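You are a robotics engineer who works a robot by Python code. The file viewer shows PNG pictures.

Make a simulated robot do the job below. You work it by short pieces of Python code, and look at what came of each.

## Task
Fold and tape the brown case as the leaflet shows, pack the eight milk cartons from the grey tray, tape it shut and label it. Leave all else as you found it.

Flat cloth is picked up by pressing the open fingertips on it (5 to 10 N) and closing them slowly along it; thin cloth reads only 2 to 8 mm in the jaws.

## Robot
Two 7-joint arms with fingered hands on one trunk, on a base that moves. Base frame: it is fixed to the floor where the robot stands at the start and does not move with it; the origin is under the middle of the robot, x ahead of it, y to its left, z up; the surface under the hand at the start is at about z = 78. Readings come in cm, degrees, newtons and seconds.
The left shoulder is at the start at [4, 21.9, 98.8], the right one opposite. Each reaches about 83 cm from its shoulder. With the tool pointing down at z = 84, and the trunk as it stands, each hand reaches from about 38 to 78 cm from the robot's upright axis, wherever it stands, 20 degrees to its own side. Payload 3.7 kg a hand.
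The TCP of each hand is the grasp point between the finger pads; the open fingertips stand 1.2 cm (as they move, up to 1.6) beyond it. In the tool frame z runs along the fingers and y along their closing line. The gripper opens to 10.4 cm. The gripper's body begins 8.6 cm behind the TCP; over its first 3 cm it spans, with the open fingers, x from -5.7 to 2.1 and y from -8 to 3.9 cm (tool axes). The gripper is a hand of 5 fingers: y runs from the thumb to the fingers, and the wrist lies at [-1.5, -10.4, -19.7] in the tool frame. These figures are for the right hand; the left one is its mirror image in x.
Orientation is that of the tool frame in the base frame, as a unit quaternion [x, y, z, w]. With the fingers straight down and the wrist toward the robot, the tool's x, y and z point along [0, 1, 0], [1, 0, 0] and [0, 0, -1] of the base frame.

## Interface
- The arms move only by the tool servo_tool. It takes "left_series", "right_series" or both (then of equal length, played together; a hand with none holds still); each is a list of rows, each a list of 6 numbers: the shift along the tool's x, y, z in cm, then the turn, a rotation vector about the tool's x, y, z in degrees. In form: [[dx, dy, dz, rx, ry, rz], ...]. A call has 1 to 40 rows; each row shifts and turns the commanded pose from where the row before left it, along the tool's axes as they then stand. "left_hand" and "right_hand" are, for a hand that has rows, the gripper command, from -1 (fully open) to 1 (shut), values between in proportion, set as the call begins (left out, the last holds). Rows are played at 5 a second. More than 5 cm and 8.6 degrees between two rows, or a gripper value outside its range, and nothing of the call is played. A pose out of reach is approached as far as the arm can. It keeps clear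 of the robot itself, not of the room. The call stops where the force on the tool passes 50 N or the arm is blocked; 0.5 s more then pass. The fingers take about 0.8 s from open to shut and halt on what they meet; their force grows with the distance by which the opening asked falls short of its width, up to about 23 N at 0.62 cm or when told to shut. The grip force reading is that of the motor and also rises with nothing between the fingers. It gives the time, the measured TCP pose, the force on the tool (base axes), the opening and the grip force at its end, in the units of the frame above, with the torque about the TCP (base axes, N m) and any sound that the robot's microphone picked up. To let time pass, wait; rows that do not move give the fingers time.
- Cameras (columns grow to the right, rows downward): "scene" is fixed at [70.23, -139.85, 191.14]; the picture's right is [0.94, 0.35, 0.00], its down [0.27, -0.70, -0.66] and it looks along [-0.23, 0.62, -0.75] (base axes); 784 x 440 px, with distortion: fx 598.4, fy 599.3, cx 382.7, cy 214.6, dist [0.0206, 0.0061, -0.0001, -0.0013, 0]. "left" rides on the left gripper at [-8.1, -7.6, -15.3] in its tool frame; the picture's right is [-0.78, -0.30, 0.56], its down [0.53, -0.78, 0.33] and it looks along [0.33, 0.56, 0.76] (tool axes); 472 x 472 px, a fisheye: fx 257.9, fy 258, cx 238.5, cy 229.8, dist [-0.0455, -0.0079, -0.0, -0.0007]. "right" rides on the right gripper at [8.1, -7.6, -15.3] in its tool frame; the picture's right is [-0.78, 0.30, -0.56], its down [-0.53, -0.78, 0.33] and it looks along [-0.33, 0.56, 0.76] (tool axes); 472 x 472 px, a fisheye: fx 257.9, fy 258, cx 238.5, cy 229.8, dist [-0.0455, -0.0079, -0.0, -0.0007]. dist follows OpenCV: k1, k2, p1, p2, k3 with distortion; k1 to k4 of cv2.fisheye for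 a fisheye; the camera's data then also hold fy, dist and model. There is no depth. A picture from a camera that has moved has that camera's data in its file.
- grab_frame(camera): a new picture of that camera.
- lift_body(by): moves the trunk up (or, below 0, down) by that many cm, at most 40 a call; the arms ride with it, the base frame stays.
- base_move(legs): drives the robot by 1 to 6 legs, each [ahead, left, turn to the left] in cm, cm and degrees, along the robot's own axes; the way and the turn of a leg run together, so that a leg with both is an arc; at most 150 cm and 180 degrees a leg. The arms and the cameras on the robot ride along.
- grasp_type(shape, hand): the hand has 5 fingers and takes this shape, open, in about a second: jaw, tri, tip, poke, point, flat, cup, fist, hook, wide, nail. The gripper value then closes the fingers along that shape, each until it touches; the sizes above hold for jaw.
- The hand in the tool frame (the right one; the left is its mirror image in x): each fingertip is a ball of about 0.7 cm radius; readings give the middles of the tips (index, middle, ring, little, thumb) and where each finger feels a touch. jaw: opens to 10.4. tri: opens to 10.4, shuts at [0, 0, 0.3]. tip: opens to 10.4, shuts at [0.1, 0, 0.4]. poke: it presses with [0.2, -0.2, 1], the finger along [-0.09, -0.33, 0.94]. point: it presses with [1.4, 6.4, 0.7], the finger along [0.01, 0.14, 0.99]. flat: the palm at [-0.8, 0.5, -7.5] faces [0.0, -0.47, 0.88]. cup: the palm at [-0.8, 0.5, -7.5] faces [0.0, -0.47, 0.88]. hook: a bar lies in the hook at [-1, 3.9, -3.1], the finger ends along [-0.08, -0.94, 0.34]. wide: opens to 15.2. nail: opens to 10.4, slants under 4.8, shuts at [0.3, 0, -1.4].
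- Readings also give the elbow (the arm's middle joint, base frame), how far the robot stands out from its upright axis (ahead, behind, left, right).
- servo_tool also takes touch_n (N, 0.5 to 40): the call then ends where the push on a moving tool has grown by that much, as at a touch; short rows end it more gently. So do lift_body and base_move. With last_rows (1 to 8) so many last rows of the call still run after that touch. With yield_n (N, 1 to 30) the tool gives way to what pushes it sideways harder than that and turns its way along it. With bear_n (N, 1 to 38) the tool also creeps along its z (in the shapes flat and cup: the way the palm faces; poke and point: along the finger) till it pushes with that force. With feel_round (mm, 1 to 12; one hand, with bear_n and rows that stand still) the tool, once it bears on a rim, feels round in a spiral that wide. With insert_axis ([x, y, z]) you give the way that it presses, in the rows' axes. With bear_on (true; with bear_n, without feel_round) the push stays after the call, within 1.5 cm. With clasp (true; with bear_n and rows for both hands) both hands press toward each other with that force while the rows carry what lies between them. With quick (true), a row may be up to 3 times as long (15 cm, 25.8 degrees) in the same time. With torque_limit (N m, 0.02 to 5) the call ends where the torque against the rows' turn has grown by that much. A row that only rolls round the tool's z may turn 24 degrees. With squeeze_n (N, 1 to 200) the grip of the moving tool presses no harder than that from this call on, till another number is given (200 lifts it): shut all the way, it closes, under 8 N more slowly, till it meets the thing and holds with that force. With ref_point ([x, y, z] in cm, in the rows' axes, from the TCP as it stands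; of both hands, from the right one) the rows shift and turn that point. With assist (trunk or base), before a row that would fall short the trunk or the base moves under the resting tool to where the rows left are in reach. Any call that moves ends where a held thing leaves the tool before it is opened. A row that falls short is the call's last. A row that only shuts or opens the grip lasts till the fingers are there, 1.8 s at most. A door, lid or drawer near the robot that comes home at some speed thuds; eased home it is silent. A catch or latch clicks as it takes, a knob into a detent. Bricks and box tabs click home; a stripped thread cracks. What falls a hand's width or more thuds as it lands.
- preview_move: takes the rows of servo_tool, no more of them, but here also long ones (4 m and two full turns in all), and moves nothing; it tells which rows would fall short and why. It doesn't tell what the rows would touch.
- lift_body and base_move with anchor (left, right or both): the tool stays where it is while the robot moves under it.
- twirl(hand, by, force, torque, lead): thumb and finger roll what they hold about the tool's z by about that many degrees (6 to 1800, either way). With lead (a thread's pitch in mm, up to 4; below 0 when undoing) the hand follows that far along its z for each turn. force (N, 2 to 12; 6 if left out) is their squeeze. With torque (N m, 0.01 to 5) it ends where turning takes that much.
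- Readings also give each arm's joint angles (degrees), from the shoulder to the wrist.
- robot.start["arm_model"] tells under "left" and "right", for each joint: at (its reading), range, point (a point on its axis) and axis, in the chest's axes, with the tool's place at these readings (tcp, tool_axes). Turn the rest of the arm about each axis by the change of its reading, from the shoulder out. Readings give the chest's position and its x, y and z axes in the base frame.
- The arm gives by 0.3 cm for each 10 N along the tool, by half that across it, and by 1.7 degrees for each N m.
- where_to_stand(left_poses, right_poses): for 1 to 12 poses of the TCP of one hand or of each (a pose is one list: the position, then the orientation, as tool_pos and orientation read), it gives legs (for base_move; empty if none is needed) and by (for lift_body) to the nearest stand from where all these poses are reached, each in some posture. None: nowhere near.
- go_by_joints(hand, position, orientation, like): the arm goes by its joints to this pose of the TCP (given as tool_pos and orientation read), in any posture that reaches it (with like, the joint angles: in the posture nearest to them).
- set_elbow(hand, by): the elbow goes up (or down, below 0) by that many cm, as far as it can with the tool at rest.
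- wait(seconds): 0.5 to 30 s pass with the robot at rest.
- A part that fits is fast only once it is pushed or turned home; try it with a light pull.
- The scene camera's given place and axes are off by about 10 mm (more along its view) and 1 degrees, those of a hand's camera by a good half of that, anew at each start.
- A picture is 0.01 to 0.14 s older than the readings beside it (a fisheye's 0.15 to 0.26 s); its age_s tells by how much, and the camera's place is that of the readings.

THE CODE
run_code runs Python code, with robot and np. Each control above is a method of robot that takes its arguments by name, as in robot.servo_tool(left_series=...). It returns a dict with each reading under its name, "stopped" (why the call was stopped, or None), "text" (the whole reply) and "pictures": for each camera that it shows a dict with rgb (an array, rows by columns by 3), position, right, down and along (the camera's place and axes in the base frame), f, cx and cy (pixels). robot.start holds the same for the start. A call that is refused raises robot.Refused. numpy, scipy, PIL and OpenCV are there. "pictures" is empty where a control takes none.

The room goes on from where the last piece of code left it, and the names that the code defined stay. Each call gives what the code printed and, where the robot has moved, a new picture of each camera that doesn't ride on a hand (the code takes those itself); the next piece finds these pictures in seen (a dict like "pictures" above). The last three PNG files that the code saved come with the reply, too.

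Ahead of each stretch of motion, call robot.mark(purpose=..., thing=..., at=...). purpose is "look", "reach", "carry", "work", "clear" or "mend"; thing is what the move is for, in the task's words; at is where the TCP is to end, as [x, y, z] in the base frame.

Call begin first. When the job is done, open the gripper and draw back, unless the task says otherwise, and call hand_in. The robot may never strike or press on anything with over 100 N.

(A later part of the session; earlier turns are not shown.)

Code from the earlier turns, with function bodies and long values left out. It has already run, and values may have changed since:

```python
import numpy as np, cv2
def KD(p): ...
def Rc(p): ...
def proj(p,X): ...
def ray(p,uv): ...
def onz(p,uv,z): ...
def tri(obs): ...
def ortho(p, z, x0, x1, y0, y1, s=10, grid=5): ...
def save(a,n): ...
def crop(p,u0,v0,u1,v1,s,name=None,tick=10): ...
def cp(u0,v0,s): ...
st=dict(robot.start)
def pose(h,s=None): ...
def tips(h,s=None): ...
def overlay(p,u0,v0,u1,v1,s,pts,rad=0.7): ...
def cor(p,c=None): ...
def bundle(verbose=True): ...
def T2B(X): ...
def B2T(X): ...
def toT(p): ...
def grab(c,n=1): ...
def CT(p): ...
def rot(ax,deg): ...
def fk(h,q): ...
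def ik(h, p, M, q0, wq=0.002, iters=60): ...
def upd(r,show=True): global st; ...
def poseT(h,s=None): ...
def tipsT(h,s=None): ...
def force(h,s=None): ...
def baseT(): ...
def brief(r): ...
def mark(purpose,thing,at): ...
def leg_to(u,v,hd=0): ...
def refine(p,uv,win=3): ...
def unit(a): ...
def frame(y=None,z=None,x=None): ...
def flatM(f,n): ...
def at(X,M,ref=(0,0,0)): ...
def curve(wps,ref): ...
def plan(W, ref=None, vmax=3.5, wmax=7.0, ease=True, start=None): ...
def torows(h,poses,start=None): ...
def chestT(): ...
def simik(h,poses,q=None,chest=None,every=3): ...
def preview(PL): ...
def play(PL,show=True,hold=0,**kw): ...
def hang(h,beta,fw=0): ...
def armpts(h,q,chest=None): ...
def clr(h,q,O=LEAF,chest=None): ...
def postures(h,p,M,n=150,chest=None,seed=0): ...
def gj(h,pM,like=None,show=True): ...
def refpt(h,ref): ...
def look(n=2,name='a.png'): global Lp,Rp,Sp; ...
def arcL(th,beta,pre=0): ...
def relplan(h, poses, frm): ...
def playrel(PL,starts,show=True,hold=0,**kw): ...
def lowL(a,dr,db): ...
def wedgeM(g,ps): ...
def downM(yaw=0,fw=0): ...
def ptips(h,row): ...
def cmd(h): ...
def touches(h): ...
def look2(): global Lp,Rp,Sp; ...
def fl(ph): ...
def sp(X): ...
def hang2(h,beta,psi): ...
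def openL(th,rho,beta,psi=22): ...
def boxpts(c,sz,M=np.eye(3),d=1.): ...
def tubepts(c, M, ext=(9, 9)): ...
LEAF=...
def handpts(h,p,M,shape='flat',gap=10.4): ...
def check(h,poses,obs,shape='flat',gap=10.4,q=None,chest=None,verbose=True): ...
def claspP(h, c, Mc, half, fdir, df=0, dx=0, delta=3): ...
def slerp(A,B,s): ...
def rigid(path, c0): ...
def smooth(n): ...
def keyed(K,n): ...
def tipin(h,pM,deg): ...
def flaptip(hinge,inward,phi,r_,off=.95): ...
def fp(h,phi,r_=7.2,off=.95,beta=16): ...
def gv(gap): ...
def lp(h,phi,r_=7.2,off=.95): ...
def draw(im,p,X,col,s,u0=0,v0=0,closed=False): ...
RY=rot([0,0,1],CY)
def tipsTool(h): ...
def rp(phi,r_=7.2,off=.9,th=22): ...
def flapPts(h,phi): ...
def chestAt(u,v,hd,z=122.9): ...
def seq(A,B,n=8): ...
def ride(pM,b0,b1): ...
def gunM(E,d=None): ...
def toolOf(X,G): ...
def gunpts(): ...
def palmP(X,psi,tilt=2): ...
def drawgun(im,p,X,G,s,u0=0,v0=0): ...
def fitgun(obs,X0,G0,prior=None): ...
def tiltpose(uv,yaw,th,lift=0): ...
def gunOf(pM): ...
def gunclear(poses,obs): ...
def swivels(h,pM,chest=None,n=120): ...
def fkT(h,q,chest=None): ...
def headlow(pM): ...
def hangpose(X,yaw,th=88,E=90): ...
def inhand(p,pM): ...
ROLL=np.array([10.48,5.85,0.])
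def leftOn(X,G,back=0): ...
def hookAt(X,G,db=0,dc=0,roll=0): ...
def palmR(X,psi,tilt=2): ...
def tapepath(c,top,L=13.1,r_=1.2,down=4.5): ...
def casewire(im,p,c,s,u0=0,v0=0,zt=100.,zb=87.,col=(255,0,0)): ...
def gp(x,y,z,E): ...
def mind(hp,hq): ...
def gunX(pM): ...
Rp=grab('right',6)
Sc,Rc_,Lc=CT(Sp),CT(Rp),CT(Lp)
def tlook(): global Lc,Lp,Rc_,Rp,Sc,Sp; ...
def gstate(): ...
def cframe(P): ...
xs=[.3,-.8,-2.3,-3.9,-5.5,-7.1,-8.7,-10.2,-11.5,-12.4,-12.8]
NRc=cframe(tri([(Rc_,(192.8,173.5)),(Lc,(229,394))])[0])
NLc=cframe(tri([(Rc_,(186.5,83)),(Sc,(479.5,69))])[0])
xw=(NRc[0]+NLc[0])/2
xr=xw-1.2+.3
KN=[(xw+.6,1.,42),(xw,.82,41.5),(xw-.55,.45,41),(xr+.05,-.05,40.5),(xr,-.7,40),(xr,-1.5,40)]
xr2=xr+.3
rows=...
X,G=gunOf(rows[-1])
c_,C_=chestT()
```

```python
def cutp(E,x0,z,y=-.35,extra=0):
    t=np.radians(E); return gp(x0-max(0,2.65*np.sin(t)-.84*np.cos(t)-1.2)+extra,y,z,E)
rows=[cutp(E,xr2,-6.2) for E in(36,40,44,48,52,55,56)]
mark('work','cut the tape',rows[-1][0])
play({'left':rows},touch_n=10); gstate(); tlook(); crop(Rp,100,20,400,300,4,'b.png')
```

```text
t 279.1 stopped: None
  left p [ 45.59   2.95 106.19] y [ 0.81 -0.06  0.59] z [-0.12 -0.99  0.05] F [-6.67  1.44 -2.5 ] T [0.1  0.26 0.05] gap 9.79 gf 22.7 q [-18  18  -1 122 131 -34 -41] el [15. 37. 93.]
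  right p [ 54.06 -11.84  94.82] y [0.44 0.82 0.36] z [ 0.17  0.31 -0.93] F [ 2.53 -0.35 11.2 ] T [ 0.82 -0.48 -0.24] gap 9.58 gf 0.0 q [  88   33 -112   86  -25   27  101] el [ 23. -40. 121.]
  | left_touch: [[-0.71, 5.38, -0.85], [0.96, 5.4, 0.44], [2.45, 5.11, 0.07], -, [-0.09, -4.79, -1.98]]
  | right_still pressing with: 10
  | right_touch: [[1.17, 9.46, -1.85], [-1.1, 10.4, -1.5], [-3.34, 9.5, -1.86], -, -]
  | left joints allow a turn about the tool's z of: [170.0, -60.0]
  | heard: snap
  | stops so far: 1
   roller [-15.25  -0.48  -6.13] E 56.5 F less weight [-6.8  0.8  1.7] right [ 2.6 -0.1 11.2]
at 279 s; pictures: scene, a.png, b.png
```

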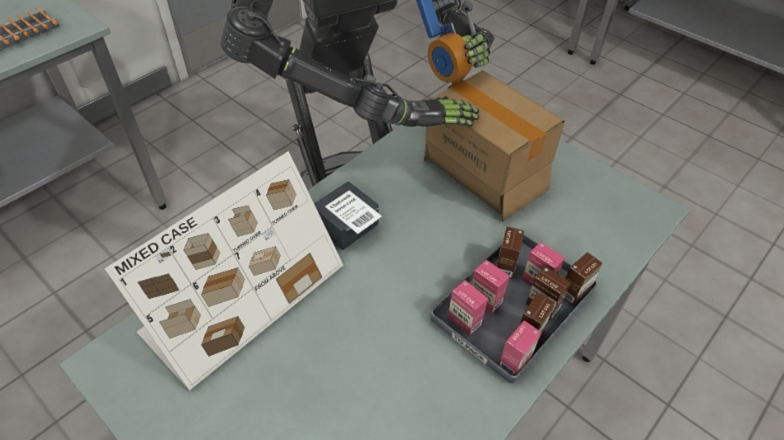

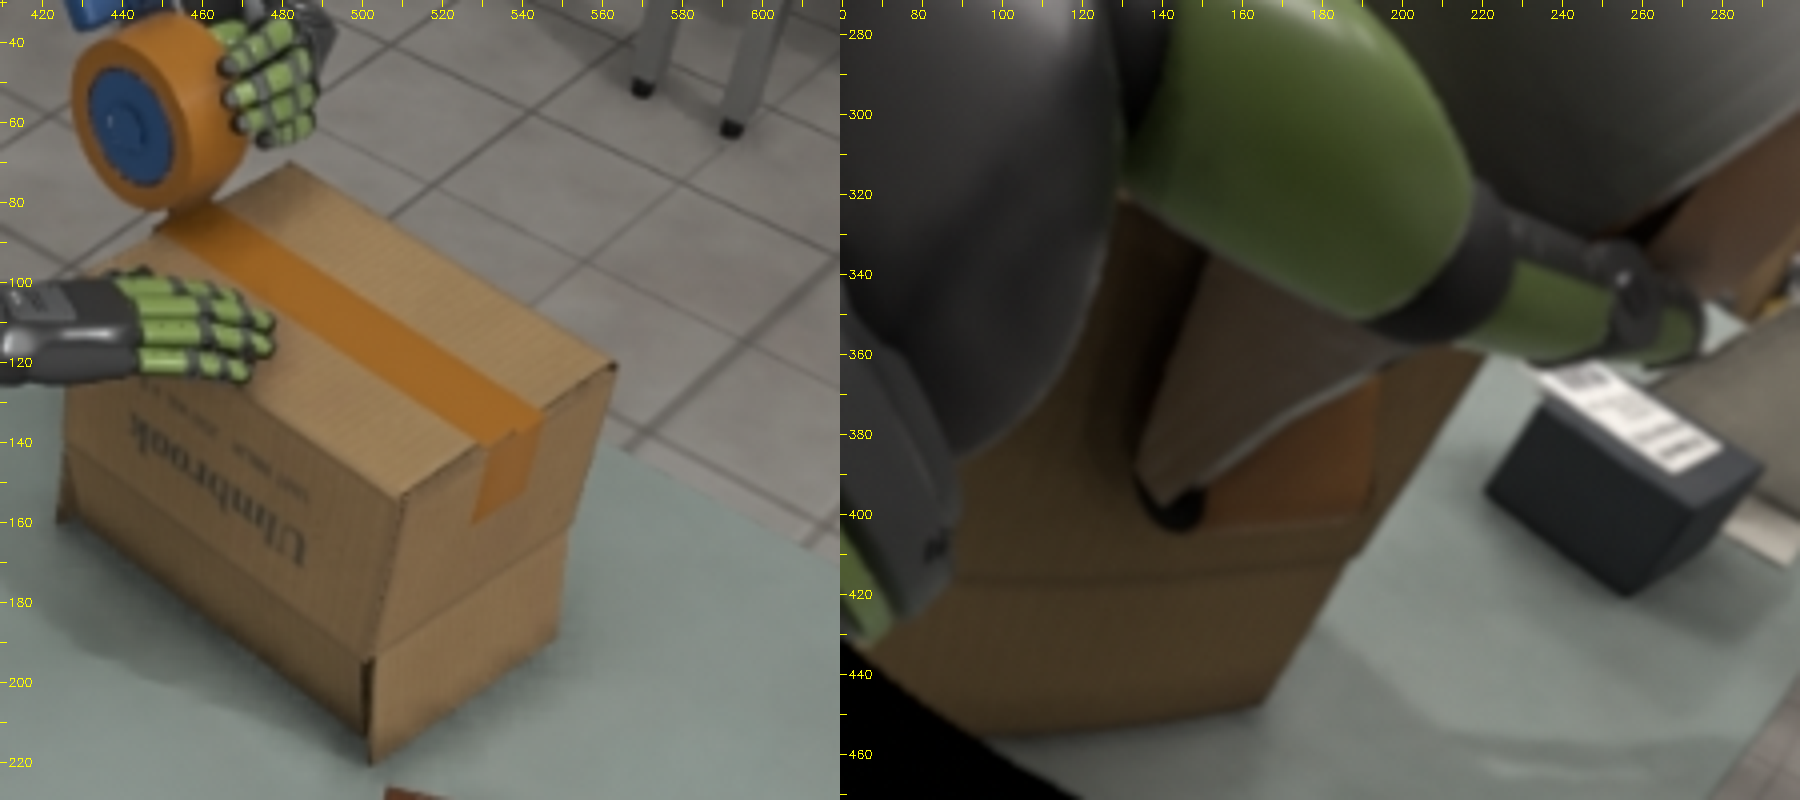

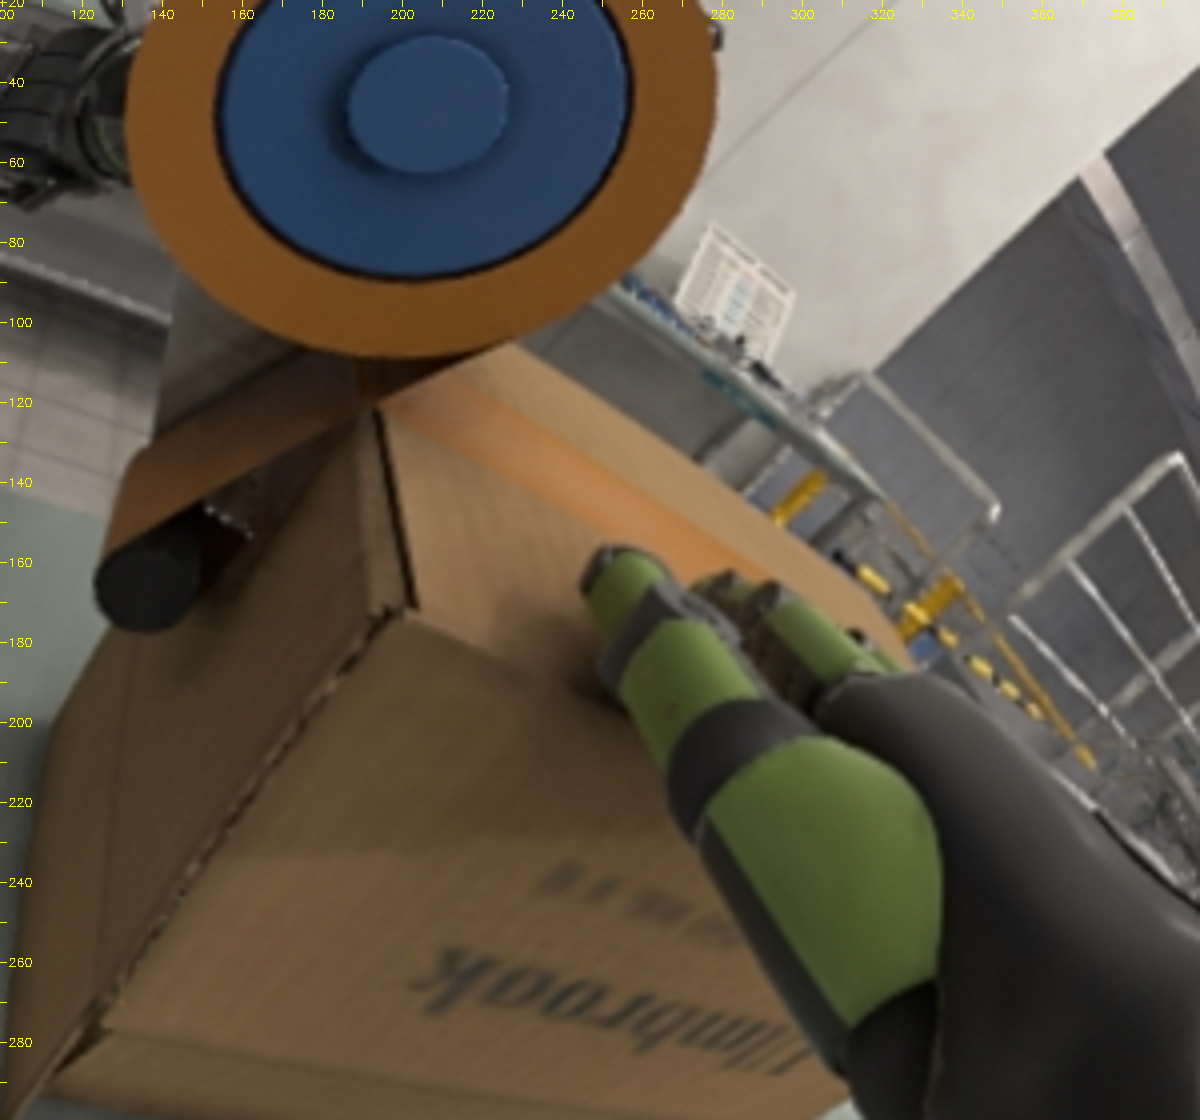

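```python
W=[gp(-17,-.35,-6,56),gp(-19.5,-.2,-2,62),gp(-19,0,4,72)]
PA=plan({'left':W},vmax=2.5,wmax=6); preview(PA)
mark('clear','tape gun',W[-1][0])
play(PA); gstate(); tlook(); crop(Rp,60,20,360,300,4,'b.png')
```

```text
every row is in reach
left fingertips at the last pose, as now bent (base frame): [[47.7, -16.8, 119.1], [48.0, -17.4, 117.5], [48.4, -17.4, 115.9], [49.3, -16.0, 114.1], [38.2, -11.9, 114.4]]
t 281.7 stopped: None
  left p [ 45.2    3.5  116.28] y [ 0.93 -0.08  0.36] z [-0.11 -0.99  0.05] F [ 0.21  0.52 -5.  ] T [ 0.03 -0.01 -0.02] gap 9.73 gf 22.8 q [-10  55 -13 143 134   9 -10] el [ 27.  50. 104.]
  right p [ 54.09 -11.76  94.89] y [0.43 0.82 0.36] z [ 0.18  0.32 -0.93] F [ 2.07 -0.54 10.9 ] T [ 0.84 -0.44 -0.18] gap 9.58 gf 0.1 q [  88   33 -112   86  -25   27  100] el [ 24. -40. 121.]
  | left_touch: [[-0.66, 5.52, -0.78], [1.14, 5.48, 0.4], [2.48, 5.41, -0.05], -, [0.05, -4.75, -1.99]]
  | right_still pressing with: 10
  | right_touch: [[1.11, 9.42, -1.94], [-1.12, 10.43, -1.47], -, -, -]
  | left joints allow a turn about the tool's z of: [220.0, 0.0]
  | stops so far: 1
   roller [-18.97   0.06   3.98] E 71.8 F less weight [ 0.2  0.5 -0.8] right [ 2.1 -0.3 10.9]
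at 282 s; pictures: scene, a.png, b.png
```

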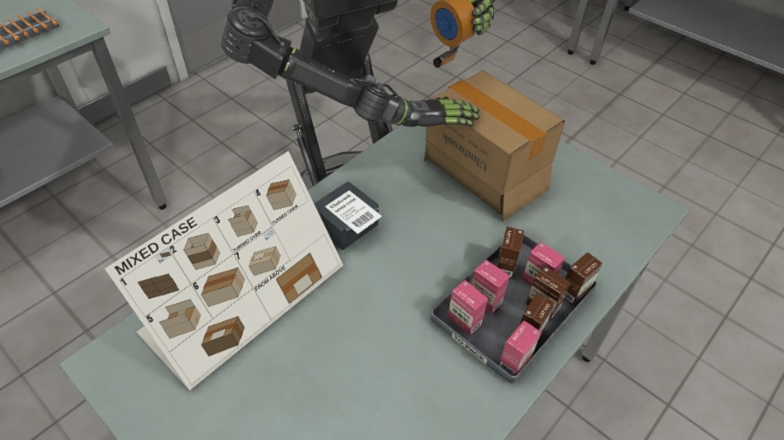

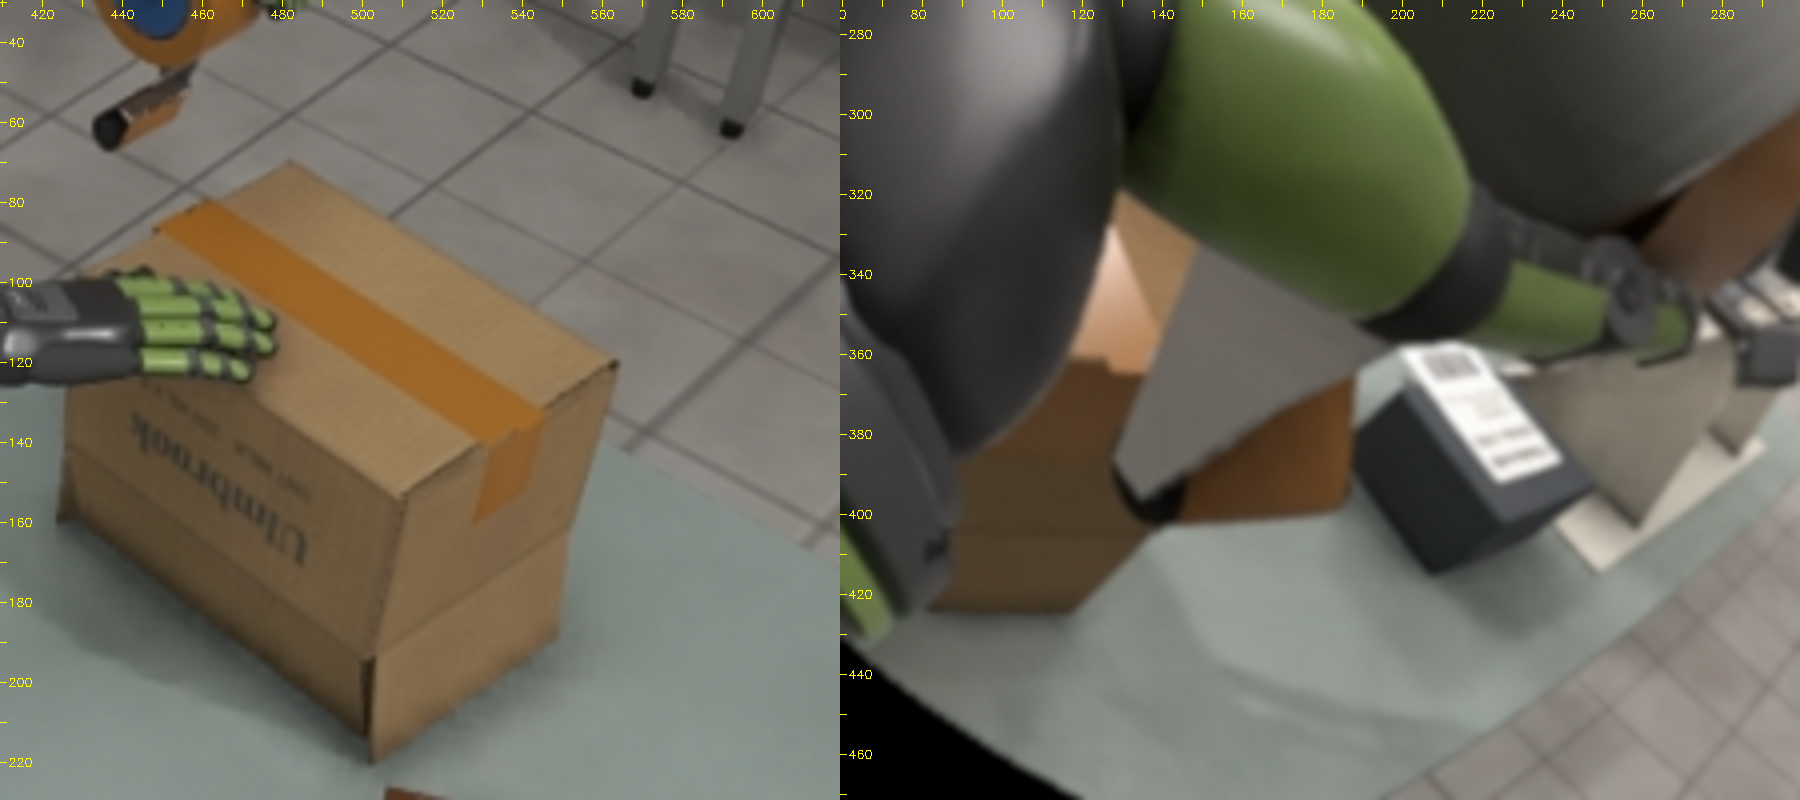

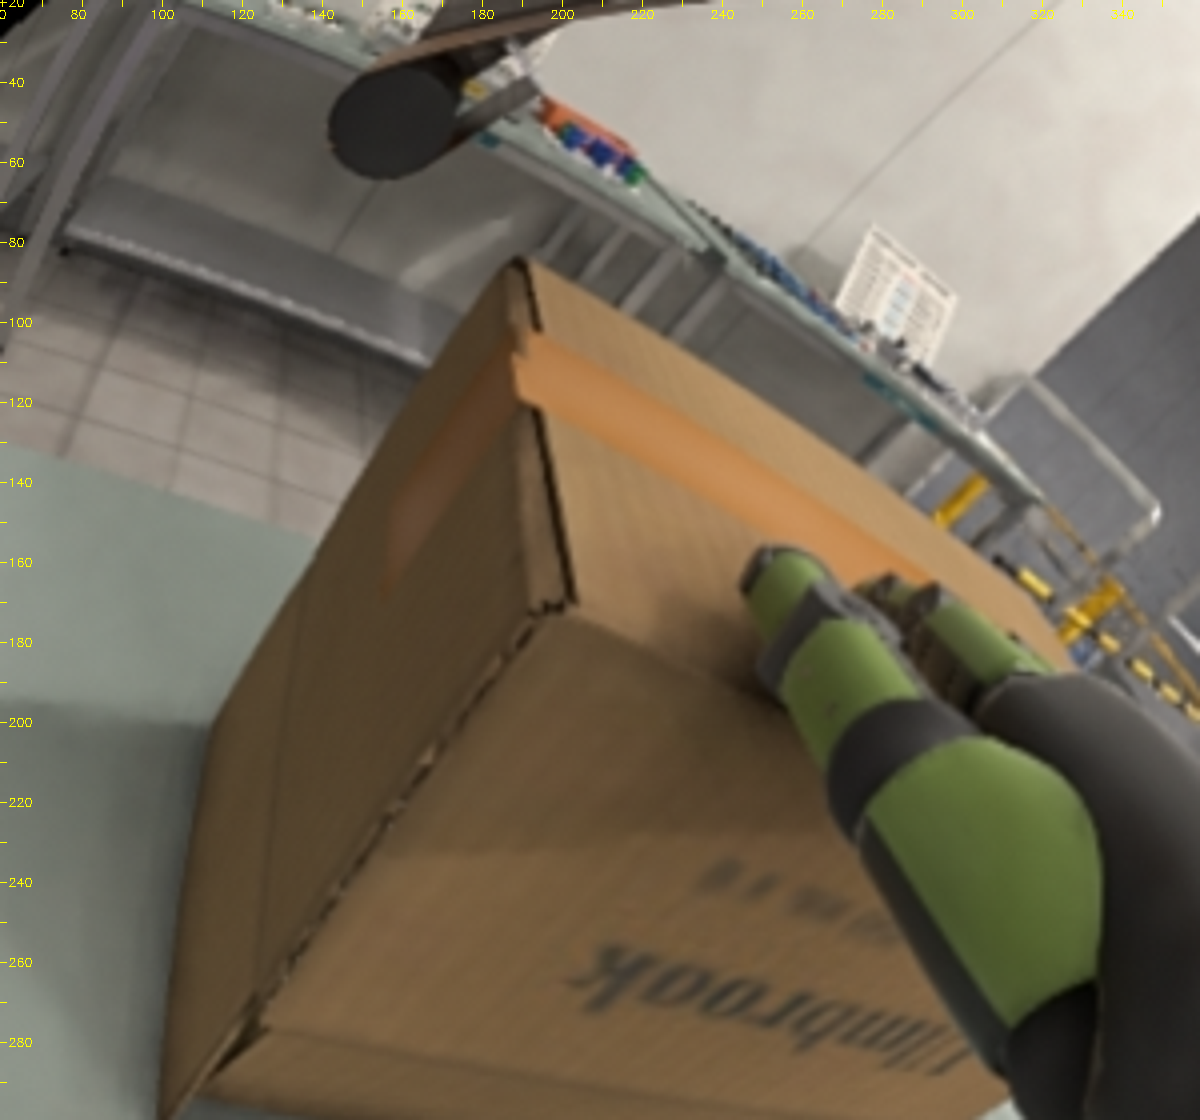

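```python
GHo=gunM(76); XHo=np.array([58.5,-11,116.5])-GHo@ROLL; LHo=toolOf(XHo,GHo)
def rightOn(X,G,ang=115,c=-1.1,dx=.3):
    Q=rot([0,0,1],ang-90); return X+G@(ROLL+Q@np.array([dx,0,c])),G@Q
RP1=rightOn(XHo,GHo,c=-8.5); pr_=cmd('right'); pl=cmd('left')
WR=[(pr_[0]+[-.5,-2,3.5],slerp(pr_[1],RP1[1],.06)),(pr_[0]+[0,-7,12],slerp(pr_[1],RP1[1],.5)),RP1]
WL=[(pl[0]+[1,-.3,.8],slerp(pl[1],LHo[1],.1)),(pl[0]+[6,-4,1.2],slerp(pl[1],LHo[1],.5)),LHo]
PA=plan({'left':WL,'right':WR},vmax=3.5,wmax=7.5); print(len(PA['left']))
CASEP=boxpts((61.6,.4,89.1),(26.2,18.4,22.2),RY)
check('left',PA['left'],{'case':CASEP},'jaw',10); q=check('right',PA['right'][2:]+[rightOn(XHo,GHo)],{'leaf':LEAF,'case':CASEP}); print(gunclear(PA['left'],{'case':CASEP}))
print([round(mind(handpts('right',*a),gunX(b)),1) for a,b in zip(PA['right'],PA['left'])])
preview(PA)
```

```text
17
left n 17 ik err 0.0 margin 1 q [ 43  41 -53 113 153  17 -20] el [ 42.  38. 105.] {}
right n 16 ik err 0.0 margin 3 q [  95   41 -108   91   24   21  165] el [ 20. -42. 124.] {'hand-case': (4.3, 0)}
{'case': (3.5, 16)}
[10.0, 10.6, 10.8, 11.2, 11.8, 12.4, 12.9, 13.2, 13.0, 12.7, 12.3, 11.9, 11.2, 10.4, 9.5, 8.7, 8.3]
every row is in reach
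left fingertips at the last pose, as now bent (base frame): [[54.6, -34.3, 119.4], [54.8, -34.7, 117.6], [55.2, -34.7, 116.0], [55.8, -33.2, 114.3], [44.9, -29.3, 115.4]]
right fingertips at the last pose, as now bent (base frame): [[53.1, -47.0, 116.0], [53.9, -46.7, 113.7], [52.5, -46.5, 111.7], [49.7, -46.4, 109.9], [49.1, -47.3, 119.7]]
at 282 s; pictures: scene
```

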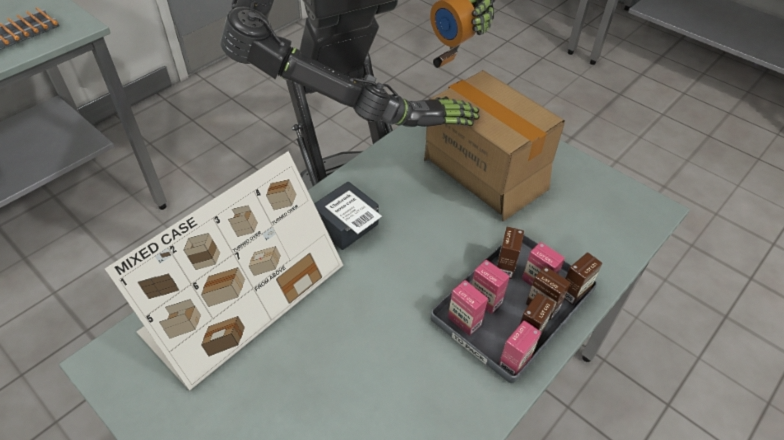

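```python
GHo=gunM(60); XHo=np.array([58.5,-11,117.5])-GHo@ROLL; LHo=toolOf(XHo,GHo)
RP1=rightOn(XHo,GHo,c=-8.)
WR=[(pr_[0]+[-.5,-2,3.5],slerp(pr_[1],RP1[1],.06)),(pr_[0]+[0,-7,12],slerp(pr_[1],RP1[1],.5)),RP1]
WL=[(pl[0]+[1,-.3,.8],slerp(pl[1],LHo[1],.1)),(pl[0]+[6,-4,1.8],slerp(pl[1],LHo[1],.5)),LHo]
PA=plan({'left':WL,'right':WR},vmax=3.8,wmax=8); print(len(PA['left']))
check('left',PA['left'],{'case':CASEP},'jaw',10); q=check('right',PA['right'][2:]+[rightOn(XHo,GHo)],{'leaf':LEAF,'case':CASEP}); print(gunclear(PA['left'],{'case':CASEP}))
print(min(mind(handpts('right',*a),gunX(b)) for a,b in zip(PA['right'],PA['left'])))
mark('carry','tape gun',LHo[0])
play(PA,show=False); print(st['stopped'])
upd(robot.grasp_type(shape='wide',hand='right'))
Sp=grab('scene',6); Rp=grab('right',4); Lp=grab('left',4); Sc,Rc_,Lc=CT(Sp),CT(Rp),CT(Lp); X,G=gunOf(poseT('left'))
a=crop(Rp,60,130,400,460,3); drawgun(a,Rc_,X,G,3,60,130); b=crop(Sp,400,0,550,165,6); drawgun(b,Sc,X,G,6,400,0); save(np.hstack([a,b]),'a.png')
b=crop(Lp,110,110,472,440,3); drawgun(b,Lc,X,G,3,110,110); save(b,'b.png')
```

```text
14
left n 14 ik err 0.0 margin 1 q [ 33  32 -38 108 131   2 -20] el [ 39.  35. 100.] {'hand-case': (5.2, 13), 'arm-case': (4.4, 13)}
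right n 13 ik err 0.0 margin 22 q [ 84  42 -95  90  27  23 144] el [ 20. -43. 120.] {'hand-case': (5.5, 0)}
{'case': (4.2, 13)}
7.864171660554373
None
t 286.7 stopped: None
  left p [ 58.05  -9.85 117.79] y [ 0.84 -0.07  0.54] z [-0.11 -0.99  0.05] F [-0.18  0.68 -3.8 ] T [ 0.08 -0.    0.  ] gap 9.73 gf 23.6 q [ 32  33 -38 109 127   2 -16] el [ 39.  35. 100.]
  right p [ 57.9  -19.03 117.74] y [ 0.99 -0.09  0.09] z [0.09 1.   0.  ] F [-0.3  0.2 -0.5] T [ 0.01 -0.01 -0.03] gap 12.75 gf 0.0 q [  88   47 -100   84   23   34  150] el [ 17. -44. 121.]
  | left_touch: [[-0.63, 5.48, -0.76], [1.12, 5.53, 0.42], [2.47, 5.42, 0.0], -, [0.03, -4.81, -1.96]]
  | stops so far: 1
at 287 s; pictures: scene, a.png, b.png
```

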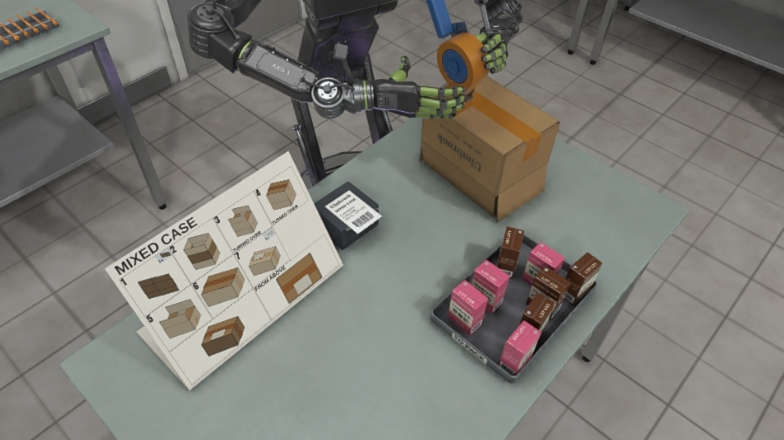

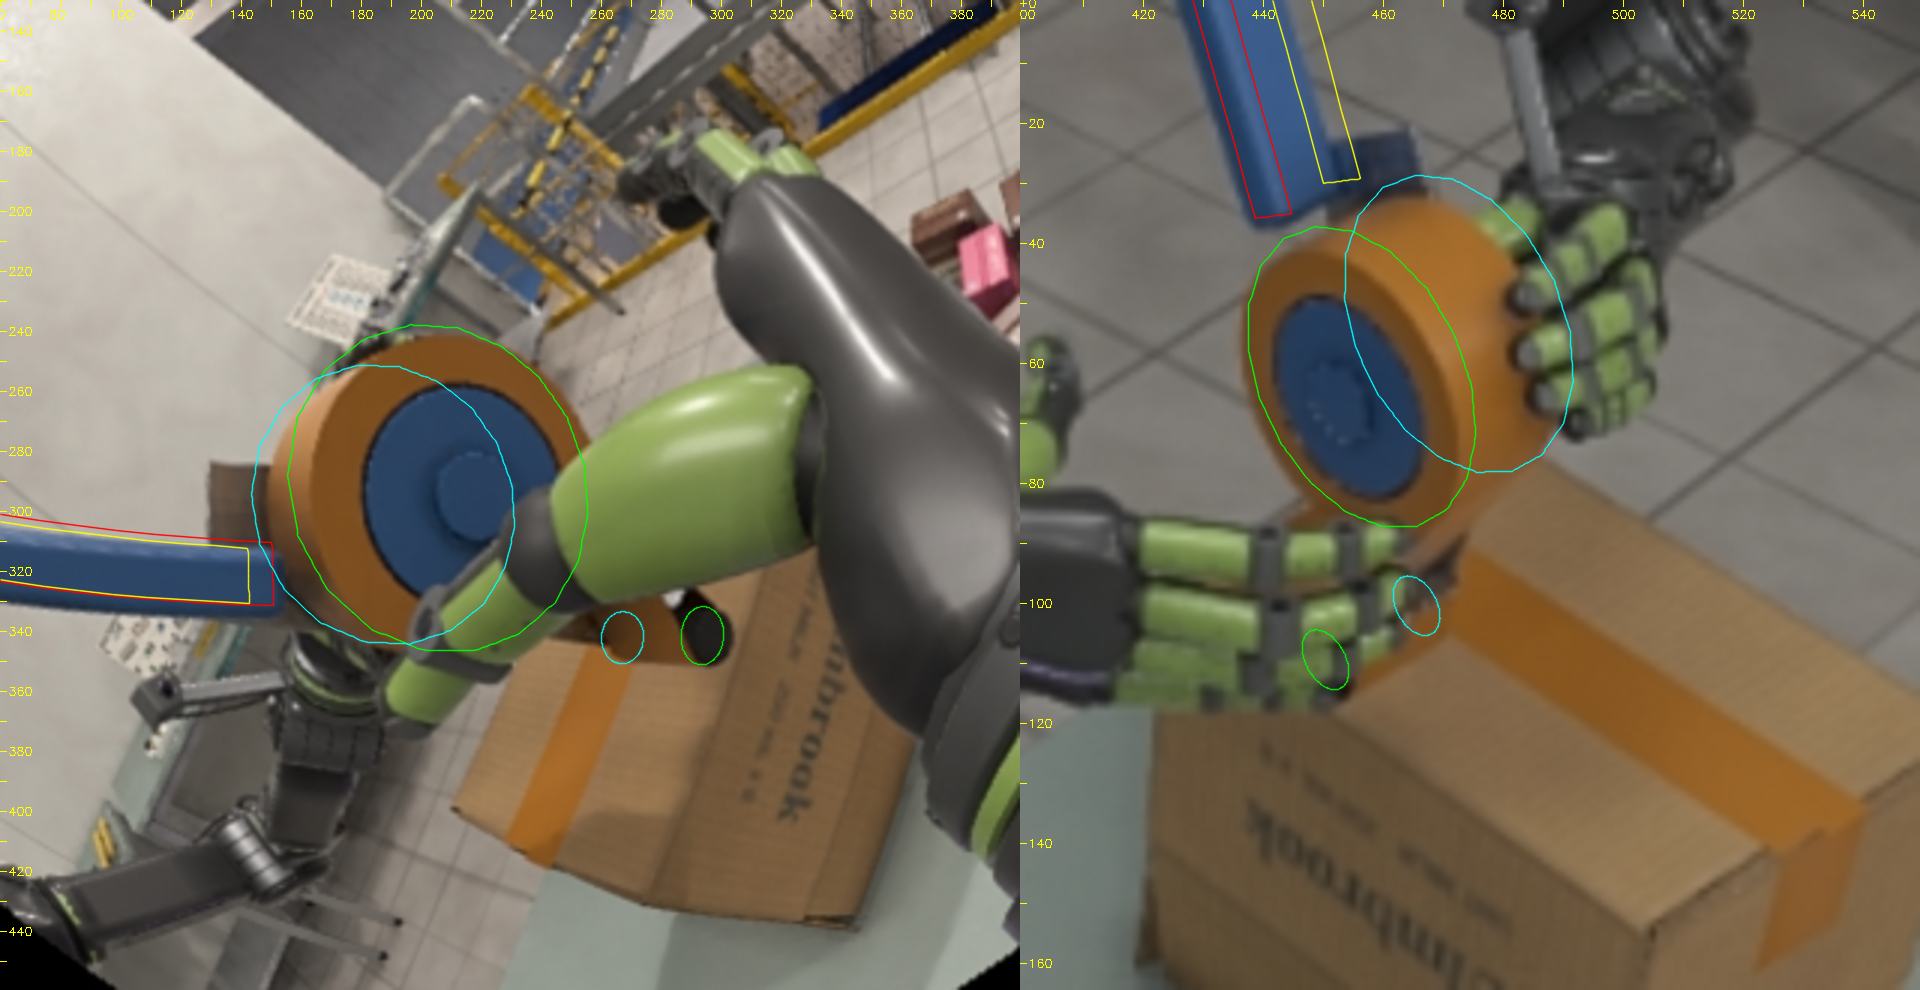

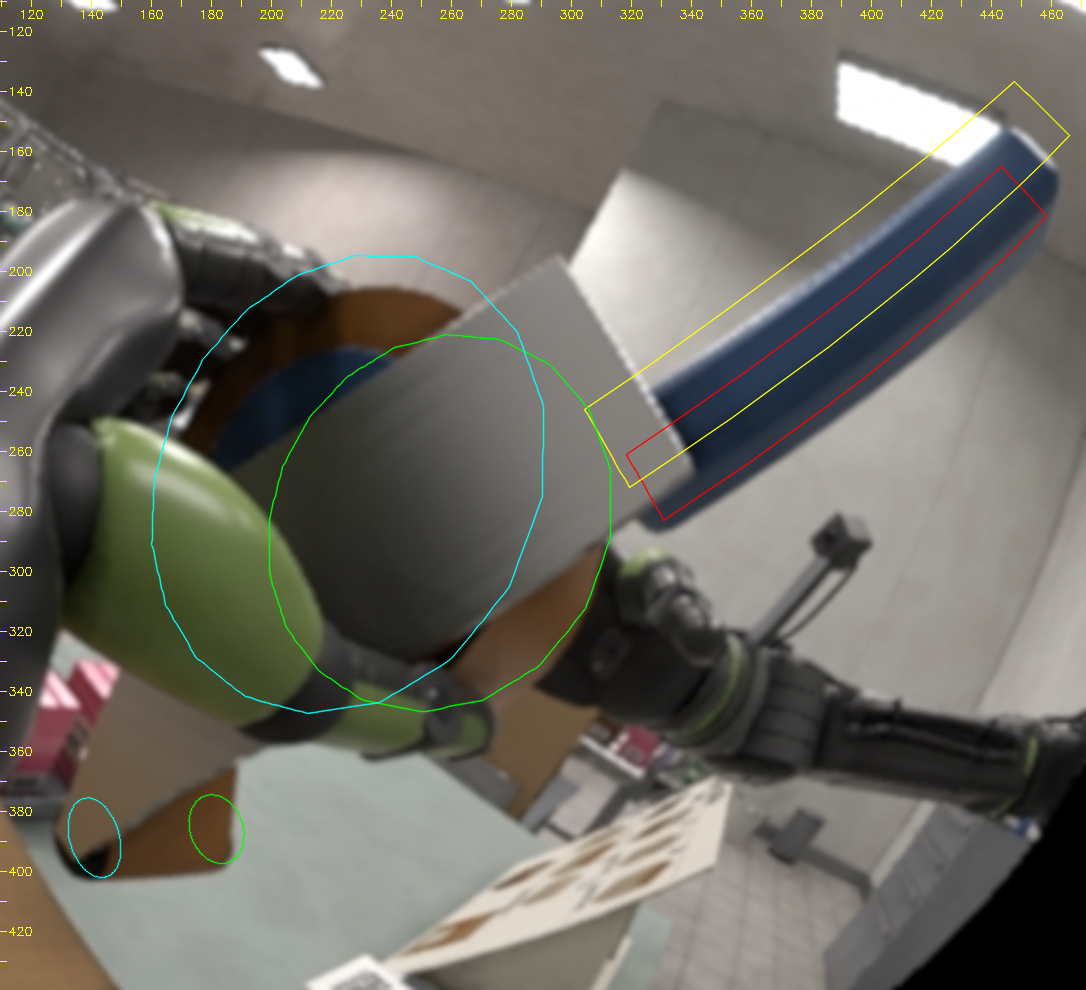

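```python
obs=[(Sc,'disc',(454,65.5)),(Rc_,'disc',(214,295)),(Rc_,'roller',(296.5,341)),(Rc_,'hhead',(153,323)),(Lc,'rollerB',(136,390)),(Lc,'roller',(178,388)),(Lc,(28.9,3.3,1.3),(455,159))]
Xg,Gg,f=fitgun(obs,X,G); print(f)
print('left tips in gun',((tipsT('left')-Xg)@Gg).round(1)); print(tipsTool('right'))
RG=rightOn(Xg,Gg,c=-1.0)
PA=plan({'right':[RG]},vmax=2.2); preview(PA)
Tc=np.array([[.6,6.1,.2],[-1.1,5.95,.4],[-2.8,5.5,0],[-4.2,5,-1.5],[0,-6.1,.1]]); Tc=RG[0]+Tc@RG[1].T
print(((Tc-Xg)@Gg).round(1)); print(np.linalg.norm(Tc[:,None]-tipsT('left')[None],axis=2).min(1).round(1))
a=crop(Rp,60,130,400,460,3); drawgun(a,Rc_,Xg,Gg,3,60,130); b=crop(Sp,400,0,550,165,6); drawgun(b,Sc,Xg,Gg,6,400,0); save(np.hstack([a,b]),'a.png')
```

```text
[ 0.7 -0.3  0.8  0.8  1.2  0.2 -1.9 -0.6 -0.9  0.2  0.3 -0.3 -0.2  0.4]
left tips in gun [[12.2 11.8  1.1]
 [10.6 11.6  0.7]
 [ 8.9 11.6  1. ]
 [ 7.3 11.   2.6]
 [11.3  0.1  0.7]]
[[ 0.6   8.25 -1.42]
 [-1.18  8.6  -1.29]
 [-2.8   8.58 -1.81]
 [-4.72  7.66 -3.7 ]
 [ 1.15 -7.4  -0.8 ]]
every row is in reach
right fingertips at the last pose, as now bent (base frame): [[55.7, -38.7, 118.8], [56.0, -38.7, 117.1], [56.2, -39.2, 115.4], [54.7, -40.5, 113.5], [41.5, -30.8, 116.6]]
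[[ 8.7 11.8 -0.8]
 [ 7.2 10.9 -0.6]
 [ 5.9  9.8 -1. ]
 [ 4.8  8.7 -2.5]
 [13.3  0.4 -0.9]]
[1.8 2.4 4.  6.1 2.6]
at 287 s; pictures: scene, a.png
```

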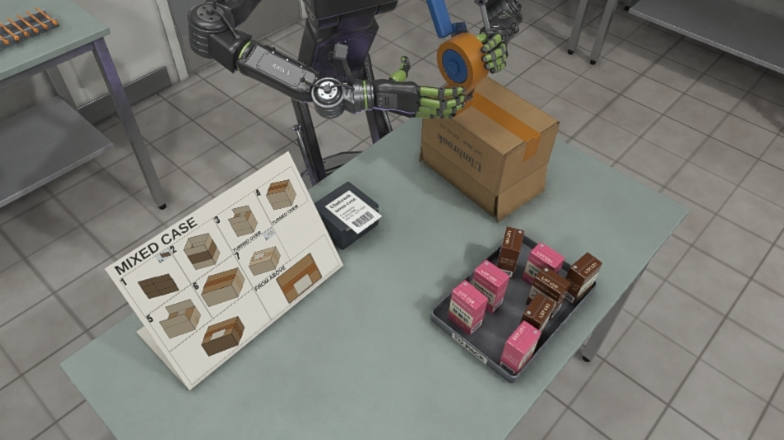

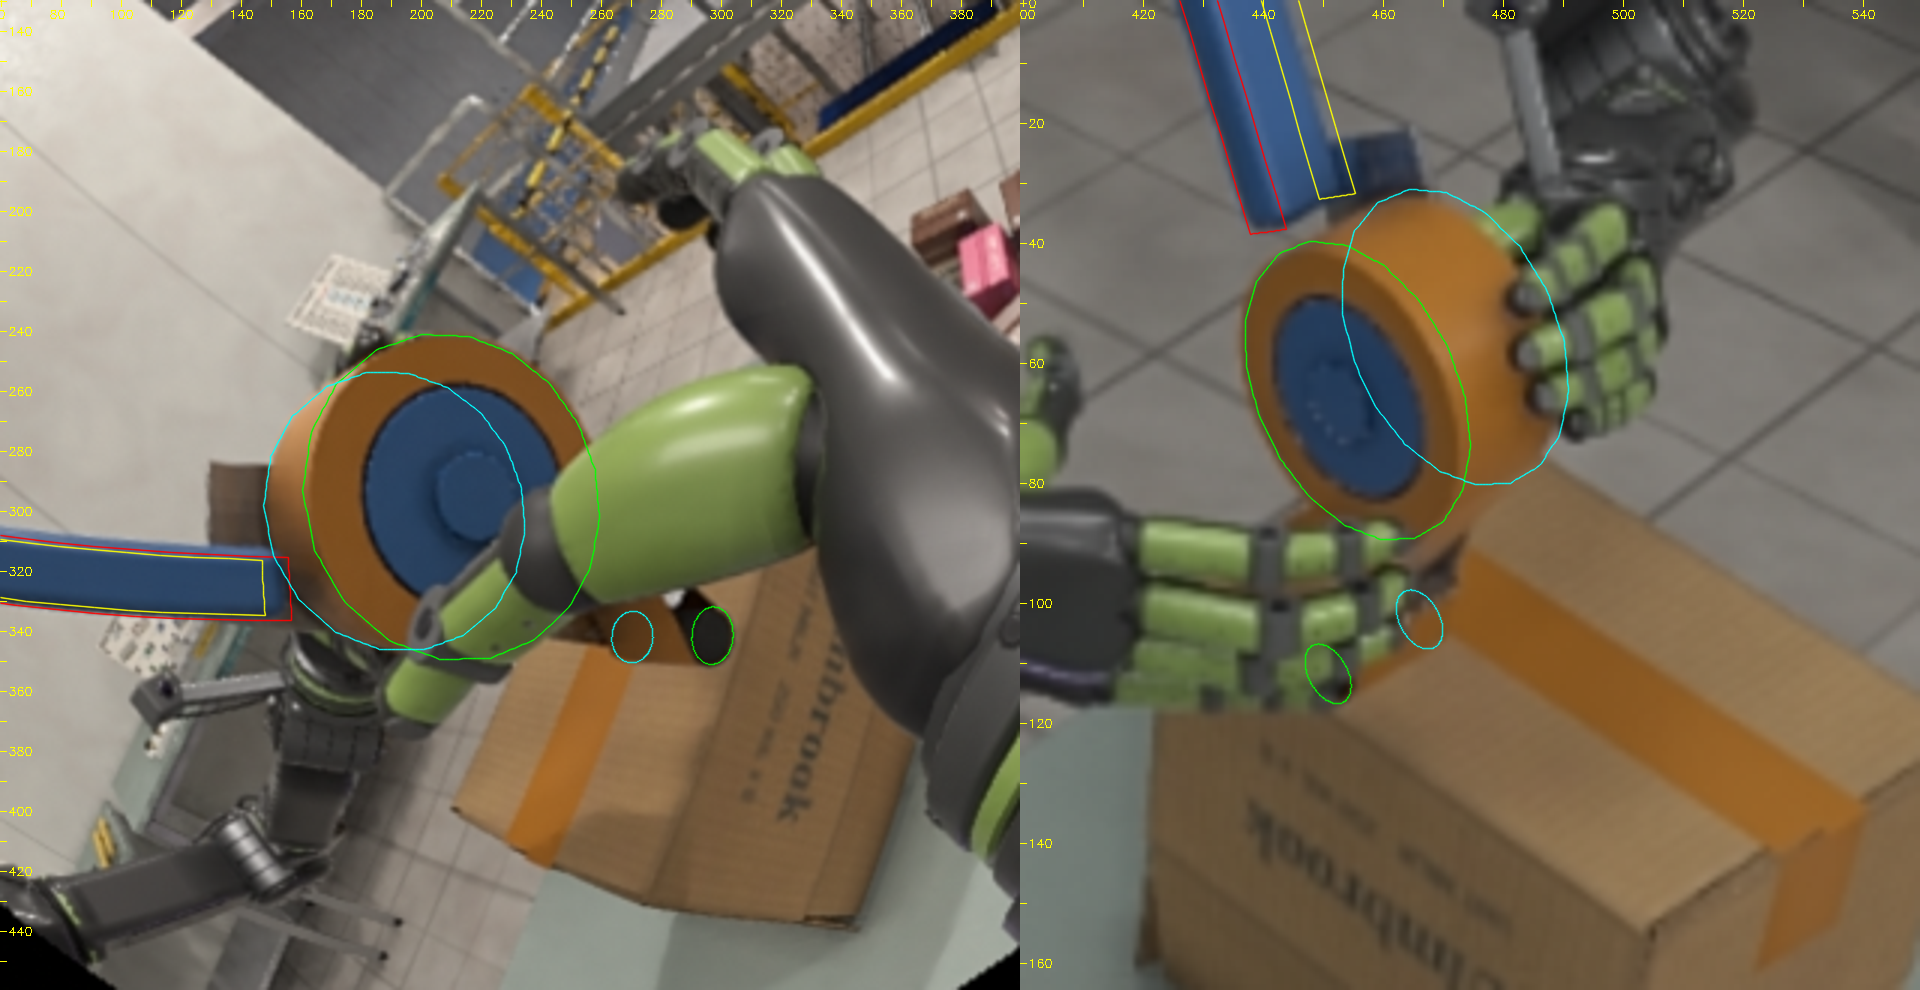

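```python
mark('reach','tape gun',RG[0])
play(PA,right_hand=1-2*13.6/15.2,touch_n=4,show=False); print(st['stopped'],force('right').round(1))
if not st['stopped']:
    upd(robot.servo_tool(right_series=[[0.]*6]*5,right_hand=1.0))
    print(((tipsT('right')-Xg)@Gg).round(1)); print([None if x is None else ((x-Xg)@Gg).round(1) for x in touches('right')])
look(2); crop(Sp,400,0,550,165,6,'c.png')
```

```text
None [ 0.9  0.4 -0.3]
t 293.1 stopped: None
  left p [ 58.09  -9.81 117.59] y [ 0.84 -0.06  0.54] z [-0.11 -0.99  0.05] F [ 3.07  0.96 -4.  ] T [ 0.06 -0.03 -0.09] gap 9.62 gf 22.6 q [ 32  33 -37 108 127   2 -16] el [ 39.  35. 100.]
  right p [ 58.31 -11.93 117.38] y [ 0.99 -0.09  0.11] z [0.09 1.   0.01] F [-3.84 -1.17 -0.3 ] T [ 0.02 -0.02  0.17] gap 10.02 gf 23.0 q [ 82  42 -93  90  26  23 142] el [ 20. -43. 119.]
  | left_mean force: [1.83, 0.31, -4.05]
  | left_touch: [[-0.57, 5.4, -0.84], [1.12, 5.41, 0.39], [2.61, 5.27, 0.1], -, [-0.02, -4.8, -2.11]]
  | right_mean force: [-1.79, -0.23, -0.02]
  | right_touch: [[0.72, 5.4, -1.66], [-1.12, 5.42, 0.5], [-2.54, 5.09, 0.1], -, [0.16, -5.13, -1.32]]
  | right joints allow a turn about the tool's z of: [30.0, -90.0]
  | stops so far: 1
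[[ 8.8 11.7 -0.9]
 [ 7.3 10.9 -0.5]
 [ 6.   9.7 -0.9]
 [ 4.7  8.8 -2.5]
 [13.4  0.6 -0.9]]
[array([ 9.2, 11.1, -2.6]), array([ 7.6, 10.3, -0.4]), array([ 6.4,  9.4, -0.8]), None, array([13.2,  1.3, -2.4])]
at 293 s; pictures: scene, a.png, c.png
```

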